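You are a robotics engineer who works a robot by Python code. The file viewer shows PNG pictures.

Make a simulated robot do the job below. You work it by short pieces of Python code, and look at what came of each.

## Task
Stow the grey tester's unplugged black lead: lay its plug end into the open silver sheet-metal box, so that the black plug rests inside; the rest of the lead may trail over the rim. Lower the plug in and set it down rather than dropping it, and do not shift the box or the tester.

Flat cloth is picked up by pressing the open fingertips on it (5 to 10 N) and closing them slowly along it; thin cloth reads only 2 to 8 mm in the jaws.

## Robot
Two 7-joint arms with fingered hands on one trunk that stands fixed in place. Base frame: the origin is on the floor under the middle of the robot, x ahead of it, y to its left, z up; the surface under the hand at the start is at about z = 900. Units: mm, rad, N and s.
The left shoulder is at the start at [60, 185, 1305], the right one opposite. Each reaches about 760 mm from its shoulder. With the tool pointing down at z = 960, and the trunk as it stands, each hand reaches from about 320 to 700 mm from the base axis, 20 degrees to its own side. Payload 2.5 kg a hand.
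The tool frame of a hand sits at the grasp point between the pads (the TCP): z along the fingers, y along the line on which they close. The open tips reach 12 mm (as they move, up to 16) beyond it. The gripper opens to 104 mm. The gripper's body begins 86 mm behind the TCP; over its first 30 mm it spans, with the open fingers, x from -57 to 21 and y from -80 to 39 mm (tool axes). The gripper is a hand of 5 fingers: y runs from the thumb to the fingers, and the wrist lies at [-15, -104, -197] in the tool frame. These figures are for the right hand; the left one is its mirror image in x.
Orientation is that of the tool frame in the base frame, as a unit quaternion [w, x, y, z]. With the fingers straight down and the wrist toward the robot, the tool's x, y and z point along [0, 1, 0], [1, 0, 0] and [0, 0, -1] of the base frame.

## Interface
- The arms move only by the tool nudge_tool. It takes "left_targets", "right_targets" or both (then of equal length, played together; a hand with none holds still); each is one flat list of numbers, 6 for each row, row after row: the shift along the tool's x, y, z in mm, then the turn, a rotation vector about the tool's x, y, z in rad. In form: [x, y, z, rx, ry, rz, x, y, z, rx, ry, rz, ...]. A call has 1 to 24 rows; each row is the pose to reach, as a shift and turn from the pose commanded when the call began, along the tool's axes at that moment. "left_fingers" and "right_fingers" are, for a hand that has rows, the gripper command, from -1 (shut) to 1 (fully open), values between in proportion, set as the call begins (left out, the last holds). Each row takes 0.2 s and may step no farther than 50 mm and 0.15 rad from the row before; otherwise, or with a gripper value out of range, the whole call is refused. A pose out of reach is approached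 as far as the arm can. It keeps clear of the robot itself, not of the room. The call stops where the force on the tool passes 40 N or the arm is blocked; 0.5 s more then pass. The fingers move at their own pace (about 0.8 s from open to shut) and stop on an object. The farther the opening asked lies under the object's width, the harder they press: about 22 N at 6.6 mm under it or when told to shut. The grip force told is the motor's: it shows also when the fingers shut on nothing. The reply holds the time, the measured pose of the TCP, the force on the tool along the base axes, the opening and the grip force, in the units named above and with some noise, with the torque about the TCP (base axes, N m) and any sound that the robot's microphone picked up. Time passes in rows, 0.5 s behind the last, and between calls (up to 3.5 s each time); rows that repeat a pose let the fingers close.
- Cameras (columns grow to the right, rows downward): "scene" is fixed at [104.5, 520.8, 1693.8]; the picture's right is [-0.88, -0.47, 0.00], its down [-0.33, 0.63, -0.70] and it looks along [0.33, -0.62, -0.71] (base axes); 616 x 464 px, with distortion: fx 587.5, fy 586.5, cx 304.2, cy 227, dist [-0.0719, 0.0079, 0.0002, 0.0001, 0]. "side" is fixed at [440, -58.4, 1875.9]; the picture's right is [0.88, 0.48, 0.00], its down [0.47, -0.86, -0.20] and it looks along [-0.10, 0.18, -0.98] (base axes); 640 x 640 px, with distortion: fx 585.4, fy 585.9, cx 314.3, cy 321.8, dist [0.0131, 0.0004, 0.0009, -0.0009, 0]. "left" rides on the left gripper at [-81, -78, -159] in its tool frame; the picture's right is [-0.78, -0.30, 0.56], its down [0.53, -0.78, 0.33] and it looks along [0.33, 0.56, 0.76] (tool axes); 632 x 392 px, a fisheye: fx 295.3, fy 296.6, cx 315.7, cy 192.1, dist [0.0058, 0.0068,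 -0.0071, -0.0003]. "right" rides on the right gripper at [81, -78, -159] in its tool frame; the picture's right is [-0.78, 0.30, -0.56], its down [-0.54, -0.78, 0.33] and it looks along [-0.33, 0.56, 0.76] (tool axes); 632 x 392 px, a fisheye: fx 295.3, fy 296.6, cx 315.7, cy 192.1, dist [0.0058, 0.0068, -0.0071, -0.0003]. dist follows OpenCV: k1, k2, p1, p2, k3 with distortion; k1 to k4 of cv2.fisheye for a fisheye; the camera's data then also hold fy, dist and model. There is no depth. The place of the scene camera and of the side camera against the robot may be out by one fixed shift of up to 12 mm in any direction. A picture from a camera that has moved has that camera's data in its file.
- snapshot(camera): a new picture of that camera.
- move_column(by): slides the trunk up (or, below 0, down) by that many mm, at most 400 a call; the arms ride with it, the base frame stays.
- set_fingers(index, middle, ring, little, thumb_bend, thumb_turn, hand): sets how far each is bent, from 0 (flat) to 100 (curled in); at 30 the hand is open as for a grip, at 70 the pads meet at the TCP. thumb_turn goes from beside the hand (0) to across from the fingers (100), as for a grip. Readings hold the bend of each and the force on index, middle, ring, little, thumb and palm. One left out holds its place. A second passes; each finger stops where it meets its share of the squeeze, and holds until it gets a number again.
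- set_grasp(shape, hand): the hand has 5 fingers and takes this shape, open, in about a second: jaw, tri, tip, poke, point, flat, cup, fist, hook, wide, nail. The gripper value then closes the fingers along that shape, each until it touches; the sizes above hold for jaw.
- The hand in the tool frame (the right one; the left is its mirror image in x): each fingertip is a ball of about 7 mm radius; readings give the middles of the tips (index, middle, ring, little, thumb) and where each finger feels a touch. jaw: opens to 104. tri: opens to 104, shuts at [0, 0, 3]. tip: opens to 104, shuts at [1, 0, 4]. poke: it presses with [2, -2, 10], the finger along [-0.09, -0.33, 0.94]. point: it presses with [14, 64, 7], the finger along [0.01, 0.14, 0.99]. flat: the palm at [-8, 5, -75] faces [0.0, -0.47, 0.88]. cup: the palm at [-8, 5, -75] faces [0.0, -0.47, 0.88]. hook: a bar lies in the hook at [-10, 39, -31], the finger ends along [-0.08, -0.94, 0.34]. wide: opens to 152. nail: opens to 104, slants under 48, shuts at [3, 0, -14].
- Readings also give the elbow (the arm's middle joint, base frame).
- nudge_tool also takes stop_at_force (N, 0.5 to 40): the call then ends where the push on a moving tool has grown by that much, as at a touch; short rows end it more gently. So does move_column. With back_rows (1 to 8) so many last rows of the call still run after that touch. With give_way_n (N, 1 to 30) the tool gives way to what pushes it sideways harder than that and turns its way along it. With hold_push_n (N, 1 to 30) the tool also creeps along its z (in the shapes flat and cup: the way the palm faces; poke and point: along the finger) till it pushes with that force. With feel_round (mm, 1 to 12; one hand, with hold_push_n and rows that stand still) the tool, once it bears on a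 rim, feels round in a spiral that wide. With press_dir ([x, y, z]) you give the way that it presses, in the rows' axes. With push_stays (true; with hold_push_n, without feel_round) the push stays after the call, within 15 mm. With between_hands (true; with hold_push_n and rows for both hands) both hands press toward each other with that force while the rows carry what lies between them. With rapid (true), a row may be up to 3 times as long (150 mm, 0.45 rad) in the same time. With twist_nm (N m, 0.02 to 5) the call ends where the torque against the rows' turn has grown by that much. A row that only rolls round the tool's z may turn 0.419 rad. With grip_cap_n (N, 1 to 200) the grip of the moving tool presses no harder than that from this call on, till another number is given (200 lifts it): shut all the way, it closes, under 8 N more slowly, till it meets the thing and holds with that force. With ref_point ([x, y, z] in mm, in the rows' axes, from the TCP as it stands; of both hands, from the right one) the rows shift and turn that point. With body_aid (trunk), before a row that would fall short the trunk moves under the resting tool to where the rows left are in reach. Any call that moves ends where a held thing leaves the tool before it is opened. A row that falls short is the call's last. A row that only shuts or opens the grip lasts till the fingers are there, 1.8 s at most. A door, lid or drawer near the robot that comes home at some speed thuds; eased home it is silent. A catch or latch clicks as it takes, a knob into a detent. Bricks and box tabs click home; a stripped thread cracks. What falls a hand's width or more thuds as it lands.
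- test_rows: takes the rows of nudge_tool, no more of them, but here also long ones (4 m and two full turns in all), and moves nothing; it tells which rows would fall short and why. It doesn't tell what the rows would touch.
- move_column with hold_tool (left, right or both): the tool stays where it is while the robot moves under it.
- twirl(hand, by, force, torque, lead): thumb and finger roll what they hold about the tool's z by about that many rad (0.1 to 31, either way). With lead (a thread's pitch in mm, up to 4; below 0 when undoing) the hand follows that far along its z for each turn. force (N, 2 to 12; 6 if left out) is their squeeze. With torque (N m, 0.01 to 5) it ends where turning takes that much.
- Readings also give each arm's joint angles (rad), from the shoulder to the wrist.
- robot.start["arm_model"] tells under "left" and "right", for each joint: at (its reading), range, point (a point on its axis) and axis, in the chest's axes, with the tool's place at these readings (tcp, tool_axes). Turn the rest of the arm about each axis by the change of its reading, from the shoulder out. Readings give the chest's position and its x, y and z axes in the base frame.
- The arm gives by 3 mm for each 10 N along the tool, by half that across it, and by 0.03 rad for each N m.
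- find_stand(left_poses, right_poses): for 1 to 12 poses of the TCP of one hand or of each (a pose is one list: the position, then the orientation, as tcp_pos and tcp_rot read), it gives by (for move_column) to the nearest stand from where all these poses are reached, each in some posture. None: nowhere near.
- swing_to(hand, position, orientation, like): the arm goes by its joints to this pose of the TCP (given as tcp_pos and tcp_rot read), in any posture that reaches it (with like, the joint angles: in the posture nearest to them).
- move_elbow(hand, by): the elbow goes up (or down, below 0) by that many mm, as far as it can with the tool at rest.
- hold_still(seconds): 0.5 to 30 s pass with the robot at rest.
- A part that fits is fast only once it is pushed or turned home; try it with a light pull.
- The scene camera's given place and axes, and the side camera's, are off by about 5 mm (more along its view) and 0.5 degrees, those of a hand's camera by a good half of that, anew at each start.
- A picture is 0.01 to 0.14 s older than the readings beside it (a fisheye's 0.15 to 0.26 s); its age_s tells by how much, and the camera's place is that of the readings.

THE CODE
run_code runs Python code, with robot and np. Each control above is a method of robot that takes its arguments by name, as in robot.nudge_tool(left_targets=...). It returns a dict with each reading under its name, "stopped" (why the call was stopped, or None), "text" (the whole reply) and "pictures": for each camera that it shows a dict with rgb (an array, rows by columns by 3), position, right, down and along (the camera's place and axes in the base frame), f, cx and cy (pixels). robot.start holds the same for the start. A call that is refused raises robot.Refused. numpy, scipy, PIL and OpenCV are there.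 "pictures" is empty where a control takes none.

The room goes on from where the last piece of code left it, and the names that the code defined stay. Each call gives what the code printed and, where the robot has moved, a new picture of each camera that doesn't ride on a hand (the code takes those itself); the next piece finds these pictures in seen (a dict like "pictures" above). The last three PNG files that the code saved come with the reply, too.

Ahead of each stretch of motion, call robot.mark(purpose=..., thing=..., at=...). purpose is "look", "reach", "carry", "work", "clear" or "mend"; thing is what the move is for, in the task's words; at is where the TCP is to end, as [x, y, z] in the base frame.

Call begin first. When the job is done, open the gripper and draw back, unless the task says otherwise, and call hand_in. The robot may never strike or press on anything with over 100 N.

Request:
begin()

```text
The code runs in /workdir/runs/start0.
time_s: 0.0
left_tcp_pos: [473.1, 279.2, 1268.4]
left_tcp_rot: [0.0, 0.707, 0.707, 0.0]
left_force: [0.1, 0.2, 0.7]
left_torque: [-0.01, 0.01, -0.03]
left_opening: 103.8
left_grip_force: 0.1
left_shape: jaw
left_bend: [30.0, 30.0, 30.0, 30.0, 30.0, 97.0]
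left_finger forces: [0.1, 0.0, 0.1, 0.0, 0.1, 0.1]
left_fingertips: [[-6.2, 58.0, 3.1], [11.5, 58.9, 4.4], [28.4, 59.8, -0.4], [43.5, 57.1, -19.1], [0.0, -58.6, 1.7]]
left_joint angles: [1.262, 0.918, -0.476, 1.787, 1.089, -1.892, 0.485]
left_elbow: [231.3, 392.2, 1269.2]
right_tcp_pos: [514.4, -128.8, 1210.6]
right_tcp_rot: [-0.001, 0.707, 0.708, 0.0]
right_force: [-0.1, -0.2, -0.3]
right_torque: [0.01, -0.01, 0.01]
right_opening: 103.8
right_grip_force: 0.1
right_shape: jaw
right_bend: [30.0, 30.0, 30.0, 30.0, 30.0, 97.0]
right_finger forces: [0.0, 0.1, 0.0, 0.1, 0.1, 0.0]
right_fingertips: [[6.1, 58.6, 3.7], [-11.3, 59.4, 4.2], [-26.9, 58.9, -0.5], [-42.5, 57.4, -19.3], [-0.5, -58.8, 2.4]]
right_joint angles: [1.506, 0.689, -1.107, 1.766, -2.094, 1.639, -2.211]
right_elbow: [280.3, -343.1, 1300.0]
trunk travel left (down, up): [-700.0, 240.0]
chest position: [0.5, -0.5, 1306.3]
chest axes: [[1.0, -0.0002, 0.0], [0.0002, 1.0, 0.0], [0.0, 0.0, 1.0]]
at 0 s; pictures: scene, side
```

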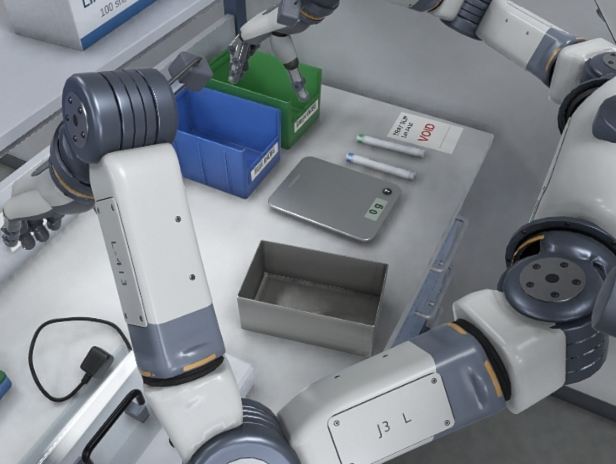

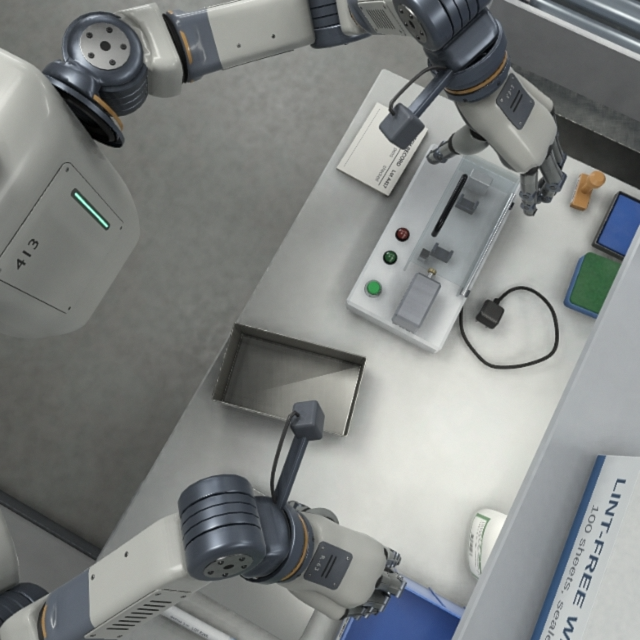

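```python
import numpy as np, cv2
from PIL import Image
print(robot.start.keys())
for k,v in robot.start['pictures'].items():
    print(k,{a:b for a,b in v.items() if a!='rgb'})
P=robot.start['pictures']
def crop(p,box,s,name):
    im=Image.fromarray(p['rgb'][box[1]:box[3],box[0]:box[2]])
    im=im.resize((im.width*s,im.height*s),Image.BICUBIC); im.save(name)
crop(P['side'],(420,240,600,400),6,'a.png')
crop(P['scene'],(10,290,190,450),6,'b.png')
L=robot.snapshot(camera='left'); R=robot.snapshot(camera='right')
print(L.keys())
l=L['pictures']['left']; r=R['pictures']['right']
Image.fromarray(np.vstack([l['rgb'],r['rgb']])).resize((1264,1568),Image.BICUBIC).save('c.png')
print({a:b for a,b in l.items() if a!='rgb'})
print(robot.start['arm_model'])
```

```text
dict_keys(['stopped', 'text', 'time_s', 'left_tcp_pos', 'left_tcp_rot', 'left_force', 'left_torque', 'left_opening', 'left_grip_force', 'left_shape', 'left_bend', 'left_finger forces', 'left_fingertips', 'left_joint angles', 'left_elbow', 'right_tcp_pos', 'right_tcp_rot', 'right_force', 'right_torque', 'right_opening', 'right_grip_force', 'right_shape', 'right_bend', 'right_finger forces', 'right_fingertips', 'right_joint angles', 'right_elbow', 'trunk travel left (down, up)', 'chest position', 'chest axes', 'pictures', 'arm_model'])
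scene {'position': array([ 104.5,  520.8, 1693.8]), 'right': array([-0.8847, -0.4662,  0.    ]), 'down': array([-0.3331,  0.6321, -0.6996]), 'along': array([ 0.3261, -0.619 , -0.7145]), 'f': 587.5, 'cx': 304.2, 'cy': 227.0, 'fy': 586.5, 'dist': array([-0.0719,  0.0079,  0.0002,  0.0001,  0.    ]), 'model': 'radial', 'age_s': 0.044}
right {'position': array([ 437. ,  -49.8, 1369.9]), 'right': array([ 0.2961, -0.7758,  0.5572]), 'down': array([-0.7773, -0.5347, -0.3314]), 'along': array([ 0.555 , -0.335 , -0.7614]), 'f': 295.3, 'cx': 315.7, 'cy': 192.1, 'fy': 296.6, 'dist': array([ 0.0058,  0.0068, -0.0071, -0.0003]), 'model': 'fisheye', 'age_s': 0.224}
left {'position': array([ 393.2,  198.8, 1428.6]), 'right': array([-0.2961, -0.7761, -0.5568]), 'down': array([-0.7769,  0.5348, -0.3323]), 'along': array([ 0.5557,  0.3342, -0.7613]), 'f': 295.3, 'cx': 315.7, 'cy': 192.1, 'fy': 296.6, 'dist': array([ 0.0058,  0.0068, -0.0071, -0.0003]), 'model': 'fisheye', 'age_s': 0.182}
side {'position': array([ 440. ,  -58.4, 1875.9]), 'right': array([0.8797, 0.4755, 0.    ]), 'down': array([ 0.4659, -0.8618, -0.2008]), 'along': array([-0.0955,  0.1766, -0.9796]), 'f': 585.4, 'cx': 314.3, 'cy': 321.8, 'fy': 585.9, 'dist': array([ 0.0131,  0.0004,  0.0009, -0.0009,  0.    ]), 'model': 'radial', 'age_s': 0.05}
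dict_keys(['stopped', 'text', 'taken', 'pictures'])
{'position': array([ 393.2,  198.8, 1428.6]), 'right': array([-0.2961, -0.7761, -0.5568]), 'down': array([-0.7769,  0.5348, -0.3323]), 'along': array([ 0.5557,  0.3342, -0.7613]), 'f': 295.3, 'cx': 315.7, 'cy': 192.1, 'fy': 296.6, 'dist': array([ 0.0058,  0.0068, -0.0071, -0.0003]), 'model': 'fisheye', 'age_s': 0.182}
{'left': {'at': [1.26117, 0.91752, -0.477, 1.78704, 1.08909, -1.89264, 0.48555], 'range': [[-1.15192, 2.96706], [-0.40143, 2.56563], [-2.56563, 2.56563], [0.03491, 2.51327], [-2.86234, 2.86234], [-2.00713, 2.00713], [-3.00197, 3.00197]], 'point': [[60.0, 126.2, 0.0], [60.0, 185.0, 0.0], [106.9, 249.3, -15.0], [228.7, 393.8, -35.3], [282.5, 371.3, 27.3], [367.2, 293.0, 161.2], [400.4, 293.0, 117.3]], 'axis': [[0.0, -1.0, 0.0], [0.3047, 0.0, 0.9524], [-0.5788, -0.7941, 0.1852], [0.532, -0.5399, -0.6523], [-0.4794, 0.443, -0.7576], [-0.3721, -0.8844, -0.2817], [-0.6024, -0.0008, 0.7982]], 'slides': [False, False, False, False, False, False, False], 'tcp': [471.8, 278.1, -36.0], 'tool_axes': [[-0.0005, 1.0, 0.0007], [1.0, 0.0005, 0.0007], [0.0007, 0.0007, -1.0]]}, 'right': {'at': [1.50692, 0.68888, -1.10636, 1.7654, -2.09422, 1.63799, -2.21133], 'range': [[-1.15192, 2.96706], [-0.40143, 2.56563], [-2.56563, 2.56563], [0.03491, 2.51327], [-2.86234, 2.86234], [-2.00713, 2.00713], [-3.00197, 3.00197]], 'point': [[60.0, -126.2, 0.0], [60.0, -185.0, 0.0], [122.4, -236.5, -4.0], [279.9, -342.8, -5.1], [333.6, -286.1, 29.9], [410.6, -144.6, 102.8], [443.7, -144.6, 58.9]], 'axis': [[0.0, -1.0, 0.0], [-0.0638, 0.0, -0.998], [0.7704, -0.6357, -0.0493], [-0.2271, -0.3458, 0.9104], [0.4356, 0.8001, 0.4125], [-0.6409, 0.5974, -0.482], [0.6014, 0.0006, -0.7989]], 'slides': [False, False, False, False, False, False, False],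 'tcp': [514.9, -129.5, -94.5], 'tool_axes': [[-0.0005, 1.0, 0.0003], [1.0, 0.0005, -0.0005], [-0.0005, 0.0003, -1.0]]}}
at 0 s; pictures: a.png, b.png, c.png
```

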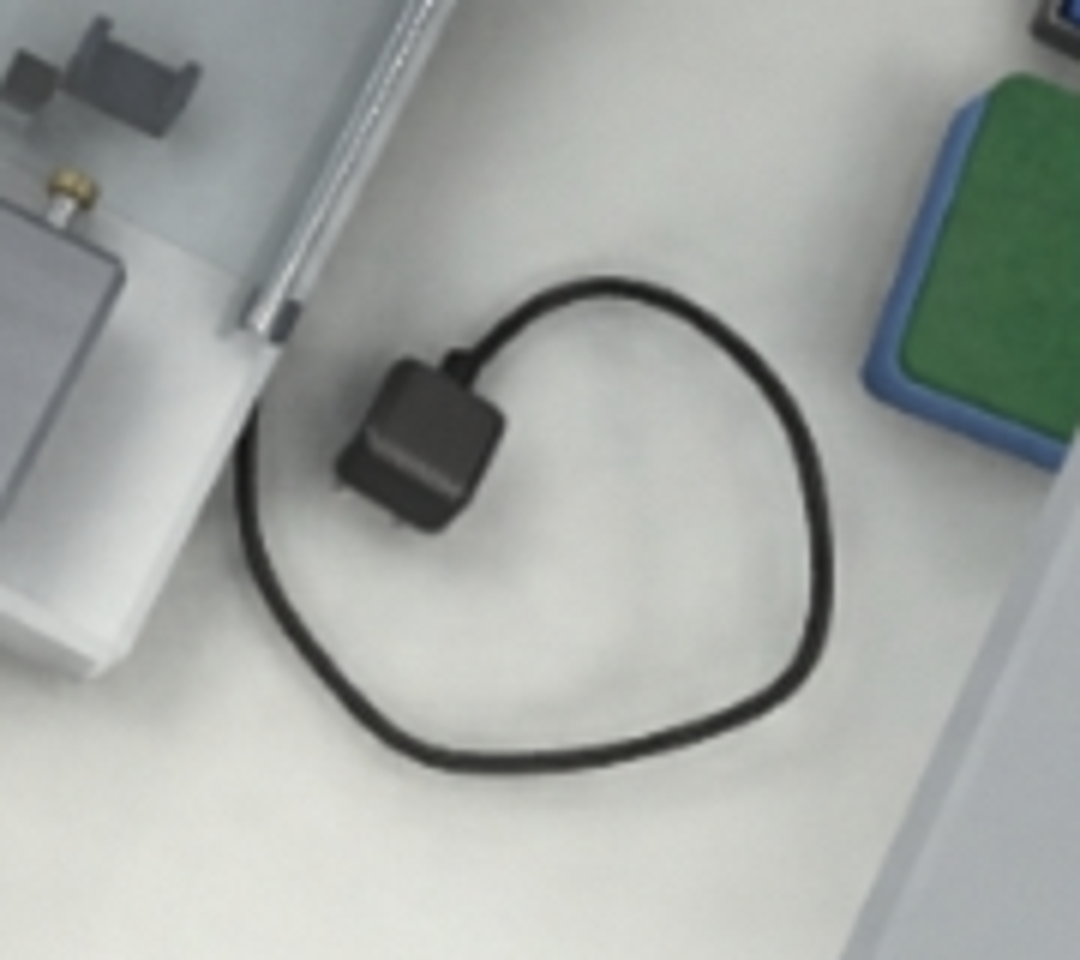

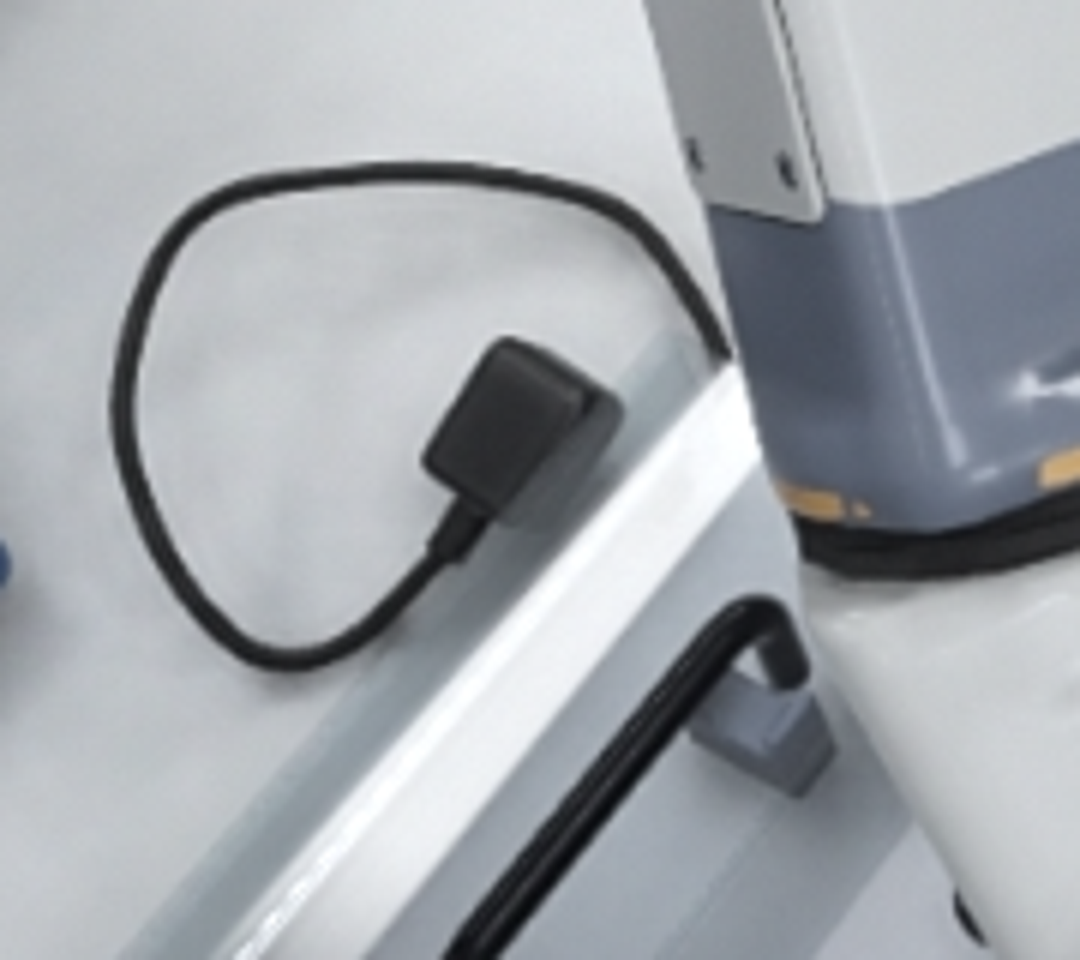

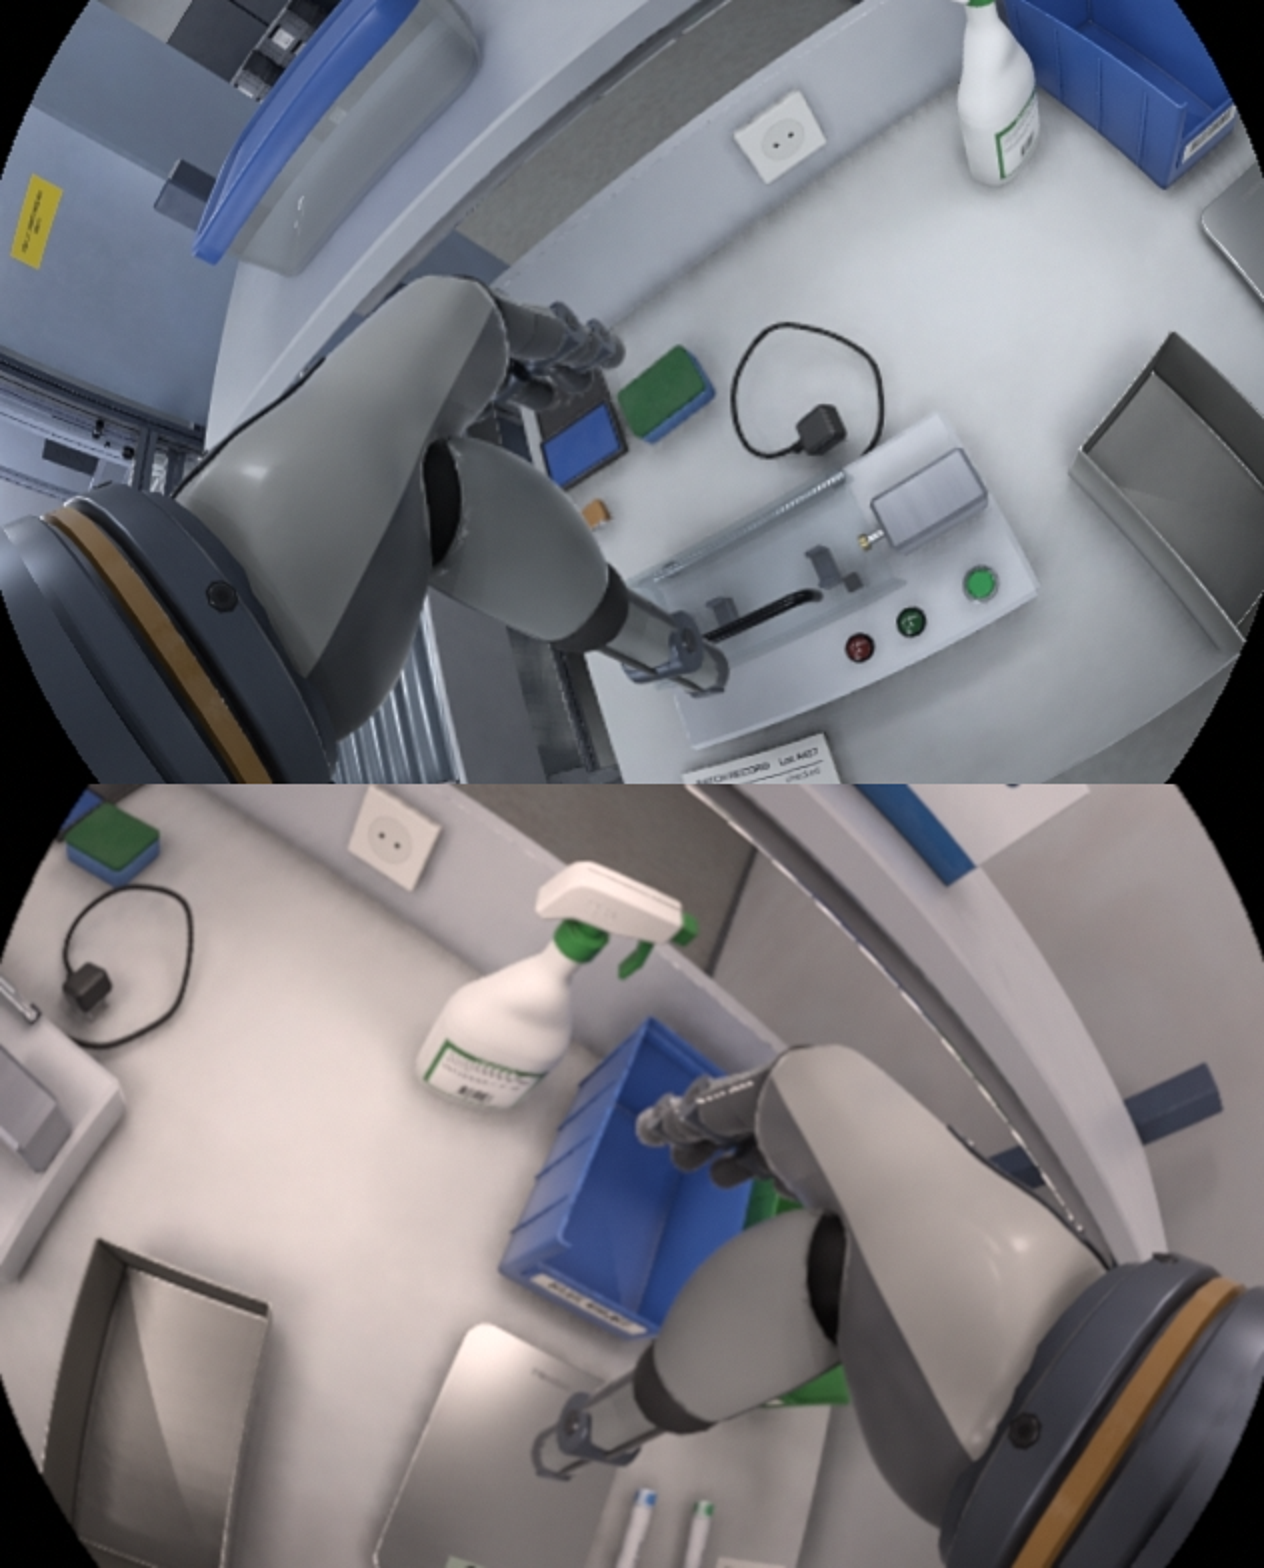

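```python
def K_(p): return np.array([[p['f'],0,p['cx']],[0,p.get('fy',p['f']),p['cy']],[0,0,1.]])
def R_(p): return np.array([p['right'],p['down'],p['along']])
def ray(p,uv):
    uv=np.array(uv,float).reshape(1,1,2)
    if p['model']=='fisheye': n=cv2.fisheye.undistortPoints(uv,K_(p),np.array(p['dist'],float))[0,0]
    else: n=cv2.undistortPoints(uv,K_(p),np.array(p['dist'],float))[0,0]
    d=R_(p).T@np.array([n[0],n[1],1.]); return d/np.linalg.norm(d)
def onz(p,uv,z):
    d=ray(p,uv); o=p['position']; return o+d*(z-o[2])/d[2]
def proj(p,X):
    X=np.atleast_2d(np.array(X,float)); c=(X-p['position'])@R_(p).T
    if p['model']=='fisheye':
        r=np.hypot(c[:,0],c[:,1]); th=np.arctan2(r,c[:,2]); k=p['dist']
        td=th*(1+k[0]*th**2+k[1]*th**4+k[2]*th**6+k[3]*th**8)
        return np.c_[p['f']*td*c[:,0]/r+p['cx'],p['fy']*td*c[:,1]/r+p['cy']]
    return cv2.projectPoints(c.reshape(-1,1,3),np.zeros(3),np.zeros(3),K_(p),np.array(p['dist'],float))[0][:,0]
def tri(obs):
    A=np.zeros((3,3));b=np.zeros(3)
    for p,uv in obs:
        d=ray(p,uv);M=np.eye(3)-np.outer(d,d);A+=M;b+=M@p['position']
    X=np.linalg.solve(A,b)
    res=[np.linalg.norm(np.cross(X-p['position'],ray(p,uv))) for p,uv in obs]
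    return X.round(1),np.round(res,1)
def gcrop(p,box,s,name=None,step=10,pts=None,gamma=1.0):
    im=p['rgb'][box[1]:box[3],box[0]:box[2]]
    im=(255*(im/255.)**gamma).astype(np.uint8)
    im=cv2.resize(im,None,fx=s,fy=s,interpolation=cv2.INTER_CUBIC).copy()
    for u in range((box[0]//step+1)*step,box[2],step):
        x=int((u-box[0]+.5)*s); cv2.line(im,(x,0),(x,8),(255,0,0),1); cv2.putText(im,str(u),(x-12,20),0,.38,(255,0,0),1)
    for v in range((box[1]//step+1)*step,box[3],step):
        y=int((v-box[1]+.5)*s); cv2.line(im,(0,y),(8,y),(255,0,0),1); cv2.putText(im,str(v),(10,y+4),0,.38,(255,0,0),1)
    if pts is not None:
        for u,v in proj(p,pts):
            cv2.circle(im,(int((u-box[0]+.5)*s),int((v-box[1]+.5)*s)),3,(255,0,255),-1)
    if name: Image.fromarray(im).save(name)
    return im
S0=P['side'];C0=P['scene'];L0=l;R0=r
gcrop(S0,(200,140,540,450),4,'a.png',20)
gcrop(L0,(300,140,632,392),4,'b.png',20)
gcrop(C0,(200,210,420,380),6,'c.png',20)
```

```text
at 0 s; pictures: a.png, b.png, c.png
```

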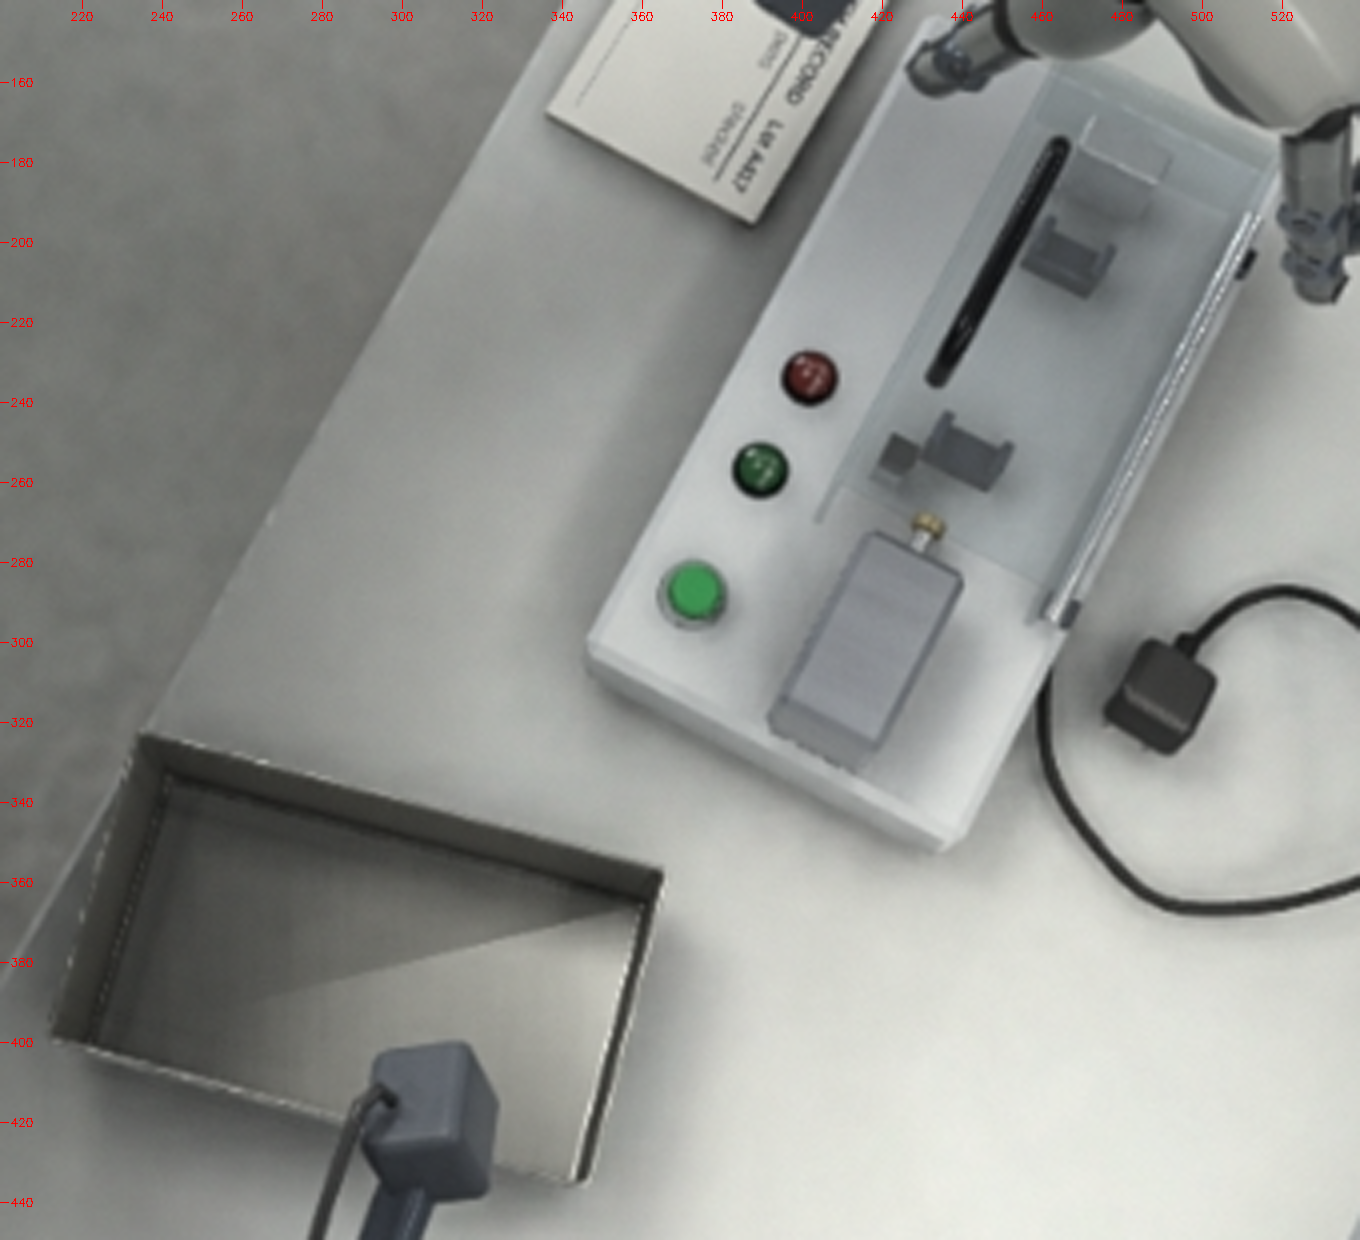

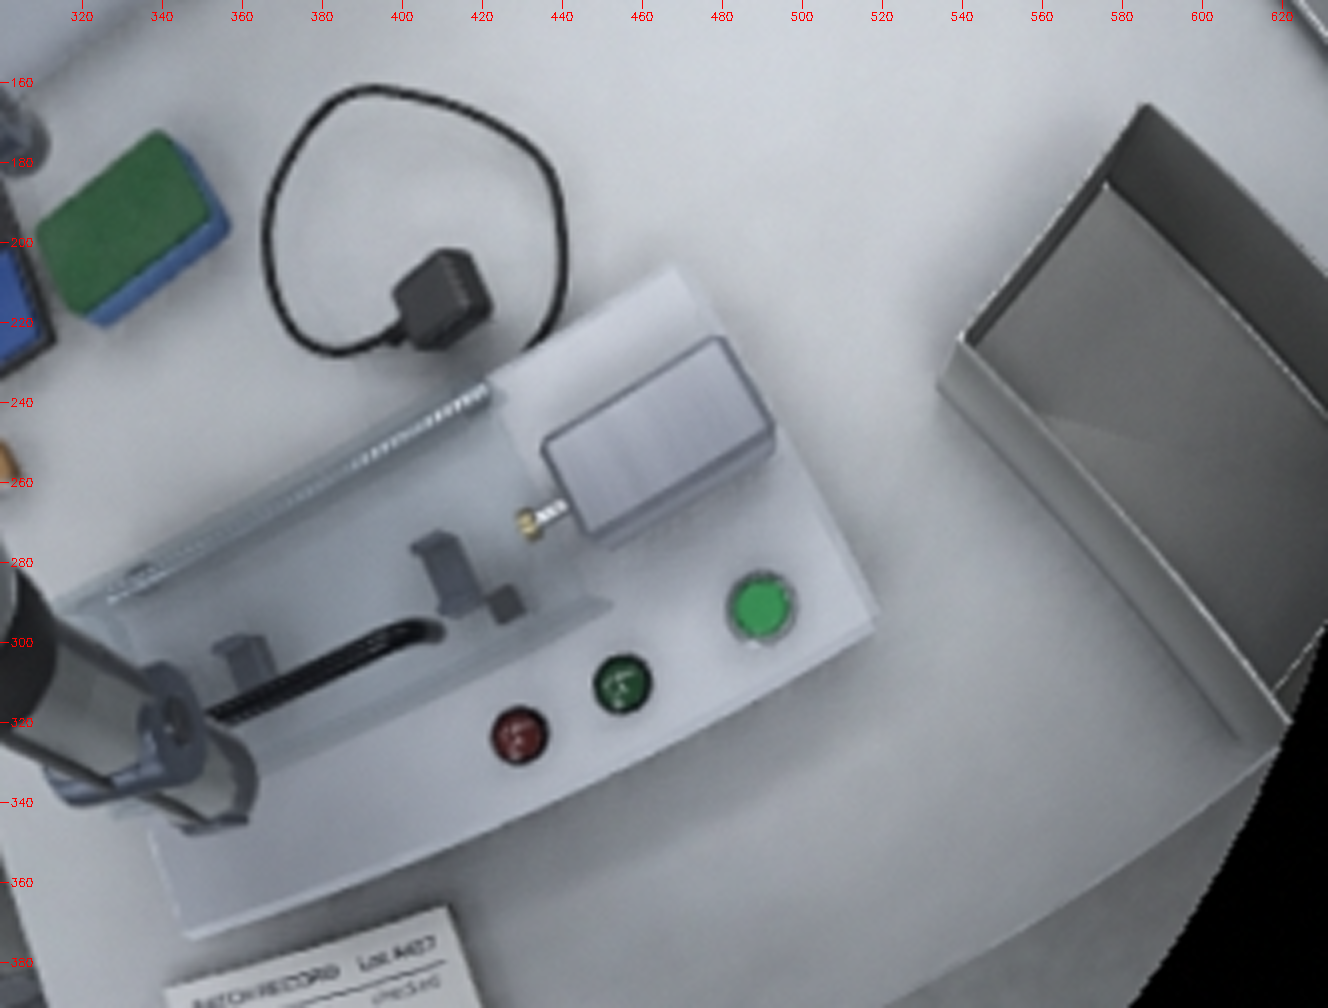

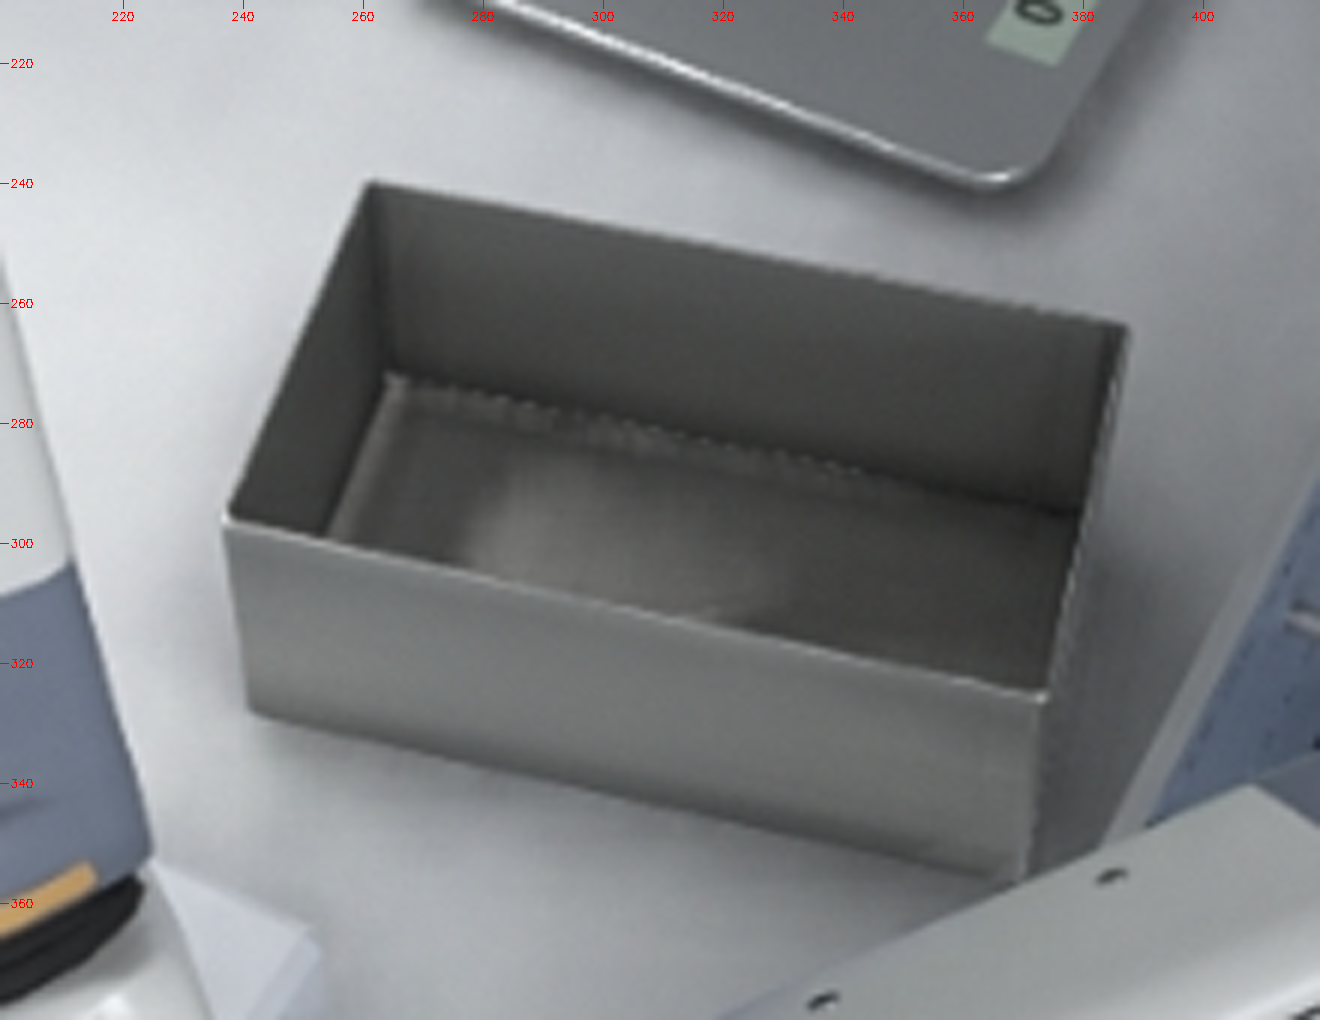

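```python
def c2(box,s,x,y): return (box[0]+x/s-.5, box[1]+y/s-.5)
sS=lambda x,y:(S0,c2((200,140),4,x,y))
sL=lambda x,y:(L0,c2((300,140),4,x,y))
sC=lambda x,y:(C0,c2((200,210),6,x,y))
sR=lambda x,y:(R0,c2((0,0),2,x,y-784))
print('box far-left rim',tri([sS(663,872),sL(962,338),sC(228,518),sR(99,1240)]))
print('box far-right rim',tri([sS(587,1185),sL(1146,103),sC(370,181),sR(270,1305)]))
print('box near-left rim',tri([sS(140,733),sL(1291,720),sC(1045,697)]))
print('box near-right rim',tri([sS(50,1036),sC(1128,326)]))
print('box far-left bottom',tri([sL(937,385),sC(250,712)]))
print('box far-right bottom in',tri([sL(1107,186),sC(392,377)]))
print('green btn',tri([sS(695,591),sL(760,607)]))
print('green lamp',tri([sS(761,469),sL(623,684)]))
print('red lamp',tri([sS(811,378),sL(520,735)]))
print('brass',tri([sS(928,525),sL(529,524)]))
print('tester back right top',tri([sS(965,832),sL(672,262),sR(118,1083)]))
print('tester front right top',tri([sS(588,645),sL(872,630)]))
print('grey block corner',tri([sS(962,577),sL(543,447)]))
print('paper',tri([sS(753,222),sL(447,906)]))
print('handle end',tri([sS(936,378),sL(420,628)]))
gcrop(S0,(455,280,525,345),14,'a.png',10,gamma=.6)
gcrop(L0,(380,185,445,245),14,'b.png',10,gamma=.6)
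a=gcrop(C0,(65,335,130,395),12,None,10,gamma=.6)
b=gcrop(R0,(15,75,80,135),12,None,10,gamma=.6)
Image.fromarray(np.hstack([a,b])).save('c.png')
```

```text
box far-left rim (array([448.4,  88.9, 990.8]), array([0.3, 1.7, 2.7, 1.2]))
box far-right rim (array([476.4, -27.4, 990.5]), array([1.1, 1.4, 3.1, 2. ]))
box near-left rim (array([249.4,  40.1, 980.8]), array([5.7, 9.9, 6.1]))
box near-right rim (array([272.6, -76.1, 990.9]), array([2.1, 2.1]))
box far-left bottom (array([448.5,  88.7, 906. ]), array([1.6, 1.6]))
box far-right bottom in (array([472.7, -27.6, 909.1]), array([1.9, 1.9]))
green btn (array([408.2, 200.7, 965.5]), array([0.6, 0.6]))
green lamp (array([408.1, 259.2, 964.8]), array([0.3, 0.3]))
red lamp (array([408.4, 302.7, 967.1]), array([0.1, 0.1]))
brass (array([477.2, 262.3, 986.9]), array([0.2, 0.2]))
tester back right top (array([547.4, 165.6, 950.7]), array([2. , 1. , 1.1]))
tester front right top (array([378.7, 166.2, 941.4]), array([0.1, 0.1]))
grey block corner (array([ 496.6,  243.1, 1004.4]), array([0.4, 0.4]))
paper (array([354.7, 364.4, 940. ]), array([0.6, 0.6]))
handle end (array([ 454.3,  305.8, 1021.7]), array([2.6, 2.6]))
at 0 s; pictures: a.png, b.png, c.png
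```

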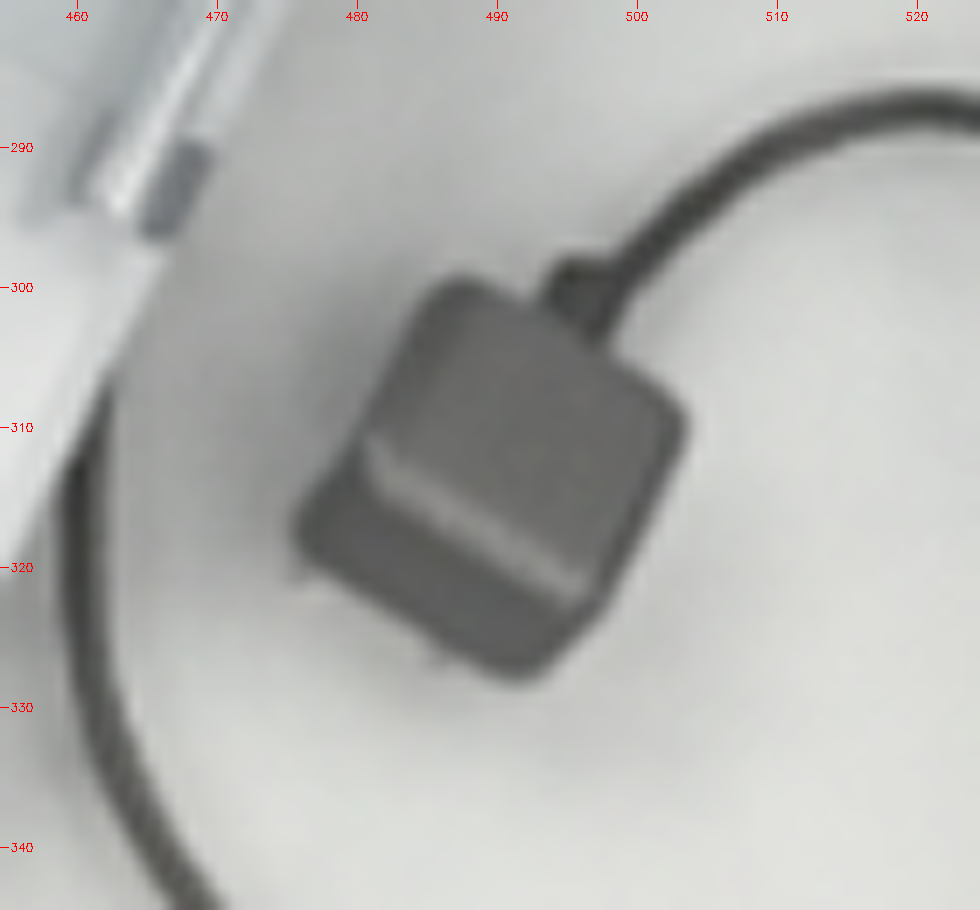

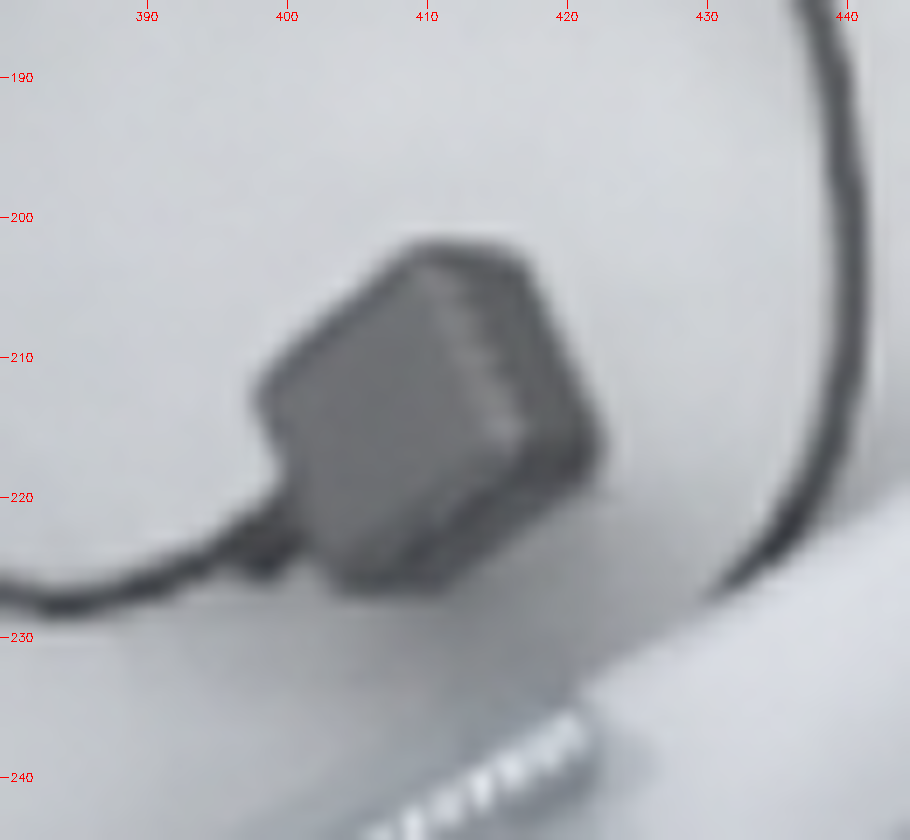

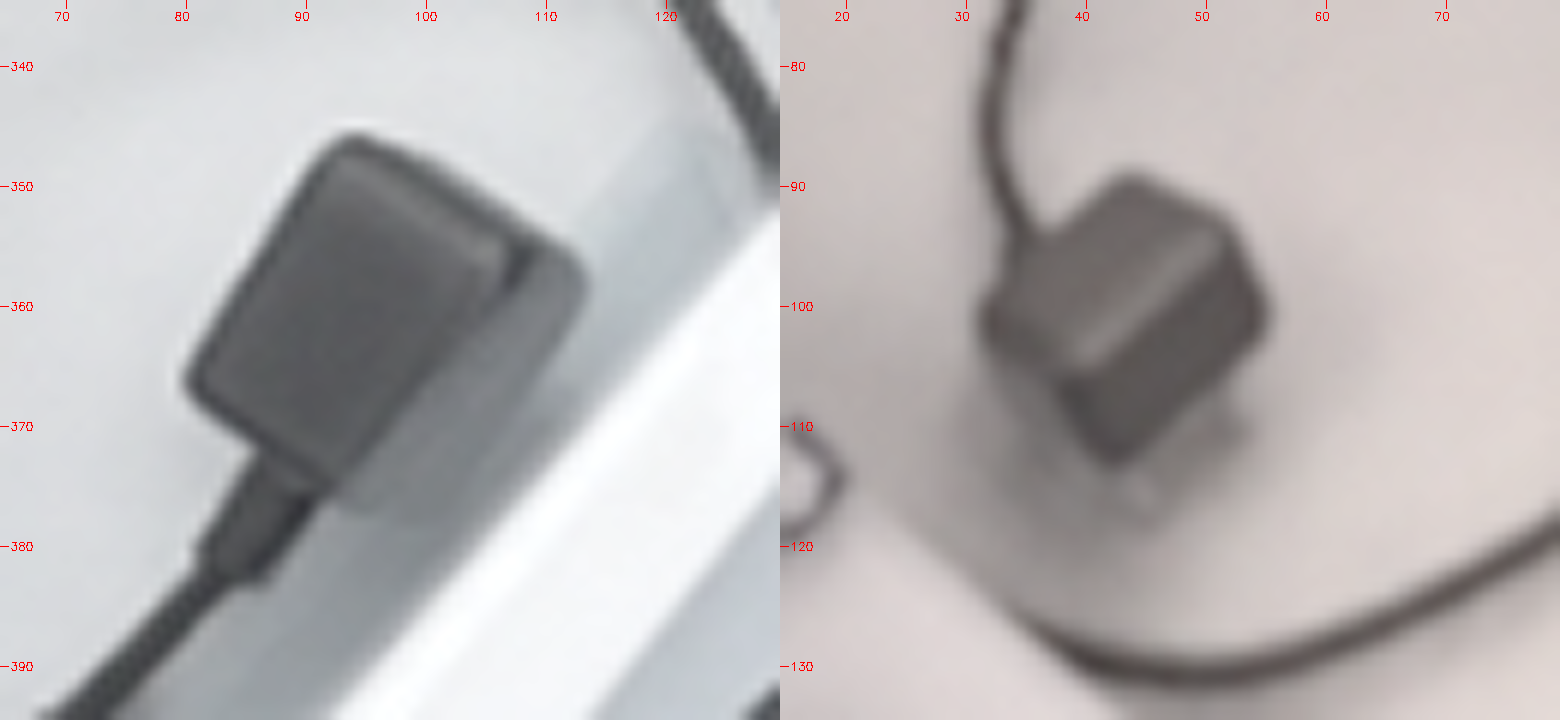

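```python
pS=lambda x,y:(S0,c2((455,280),14,x,y))
pL=lambda x,y:(L0,c2((380,185),14,x,y))
pC=lambda x,y:(C0,c2((65,335),12,x,y))
pR=lambda x,y:(R0,c2((15,75),12,x-780,y))
print('+x cable',tri([pS(680,420),pL(262,395),pC(192,380),pR(1130,180)]))
print('+x front',tri([pS(585,598),pL(420,262),pC(345,148),pR(1222,225)]))
print('-x front',tri([pS(368,462),pL(518,435),pC(512,248),pR(1075,372)]))
print('-x cable',tri([pS(455,285),pL(345,585),pC(335,485),pR(988,310)]))
print('-x front bottom',tri([pS(300,535),pL(598,455),pC(582,280),pR(1115,458)]))
print('+x front bottom',tri([pS(520,678),pL(518,258),pR(1262,320)]))
print('relief end',tri([pS(590,275),pL(245,548),pC(228,565)]))
print('pin -x',tri([pS(298,575),pR(1145,505)]))
print('pin +x',tri([pS(437,658),pR(1240,430)]))
# lead on the table
lead=[(475,365),(530,312),(610,286),(700,318),(780,400),(820,520),(820,640),(780,695),(680,738),(560,762),(440,760),(370,715),(290,625),(250,540),(245,450),(255,410)]
for z in (908,):
    pts=np.array([onz(S0,c2((420,240),6,*q),z) for q in lead]); print(pts.round(0)); print(np.linalg.norm(np.diff(pts,axis=0),axis=1).sum())
gcrop(L0,(340,140,500,300),7,'a.png',20,pts=pts)
gcrop(C0,(10,290,190,450),6,'b.png',20,pts=pts)
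gcrop(R0,(0,0,160,260),5,'c.png',20,pts=pts)
```

```text
+x cable (array([610.4, 276. , 936.3]), array([1.5, 1.2, 1.9, 1.1]))
+x front (array([607.2, 246.8, 951.4]), array([1. , 1.8, 2.7, 1.6]))
-x front (array([578.9, 247.8, 951.8]), array([1.9, 1. , 2.6, 1.2]))
-x cable (array([582.1, 278.1, 936.8]), array([1. , 1.3, 0.6, 1.7]))
-x front bottom (array([577.6, 241.6, 937. ]), array([1.4, 0.4, 2.7, 1.7]))
+x front bottom (array([607.3, 239.2, 937.2]), array([0.8, 1.2, 0.4]))
relief end (array([595.6, 289.9, 926.5]), array([1.7, 0.9, 2.1]))
pin -x (array([582.9, 244.2, 918.6]), array([0.1, 0.1]))
pin +x (array([602.7, 245.2, 911.9]), array([0.1, 0.1]))
[[604. 298. 908.]
 [611. 319. 908.]
 [628. 337. 908.]
 [654. 341. 908.]
 [684. 330. 908.]
 [707. 303. 908.]
 [721. 272. 908.]
 [717. 252. 908.]
 [698. 228. 908.]
 [672. 206. 908.]
 [642. 191. 908.]
 [620. 193. 908.]
 [590. 206. 908.]
 [569. 222. 908.]
 [557. 245. 908.]
 [554. 256. 908.]]
412.33892977624566
at 0 s; pictures: a.png, b.png, c.png
```

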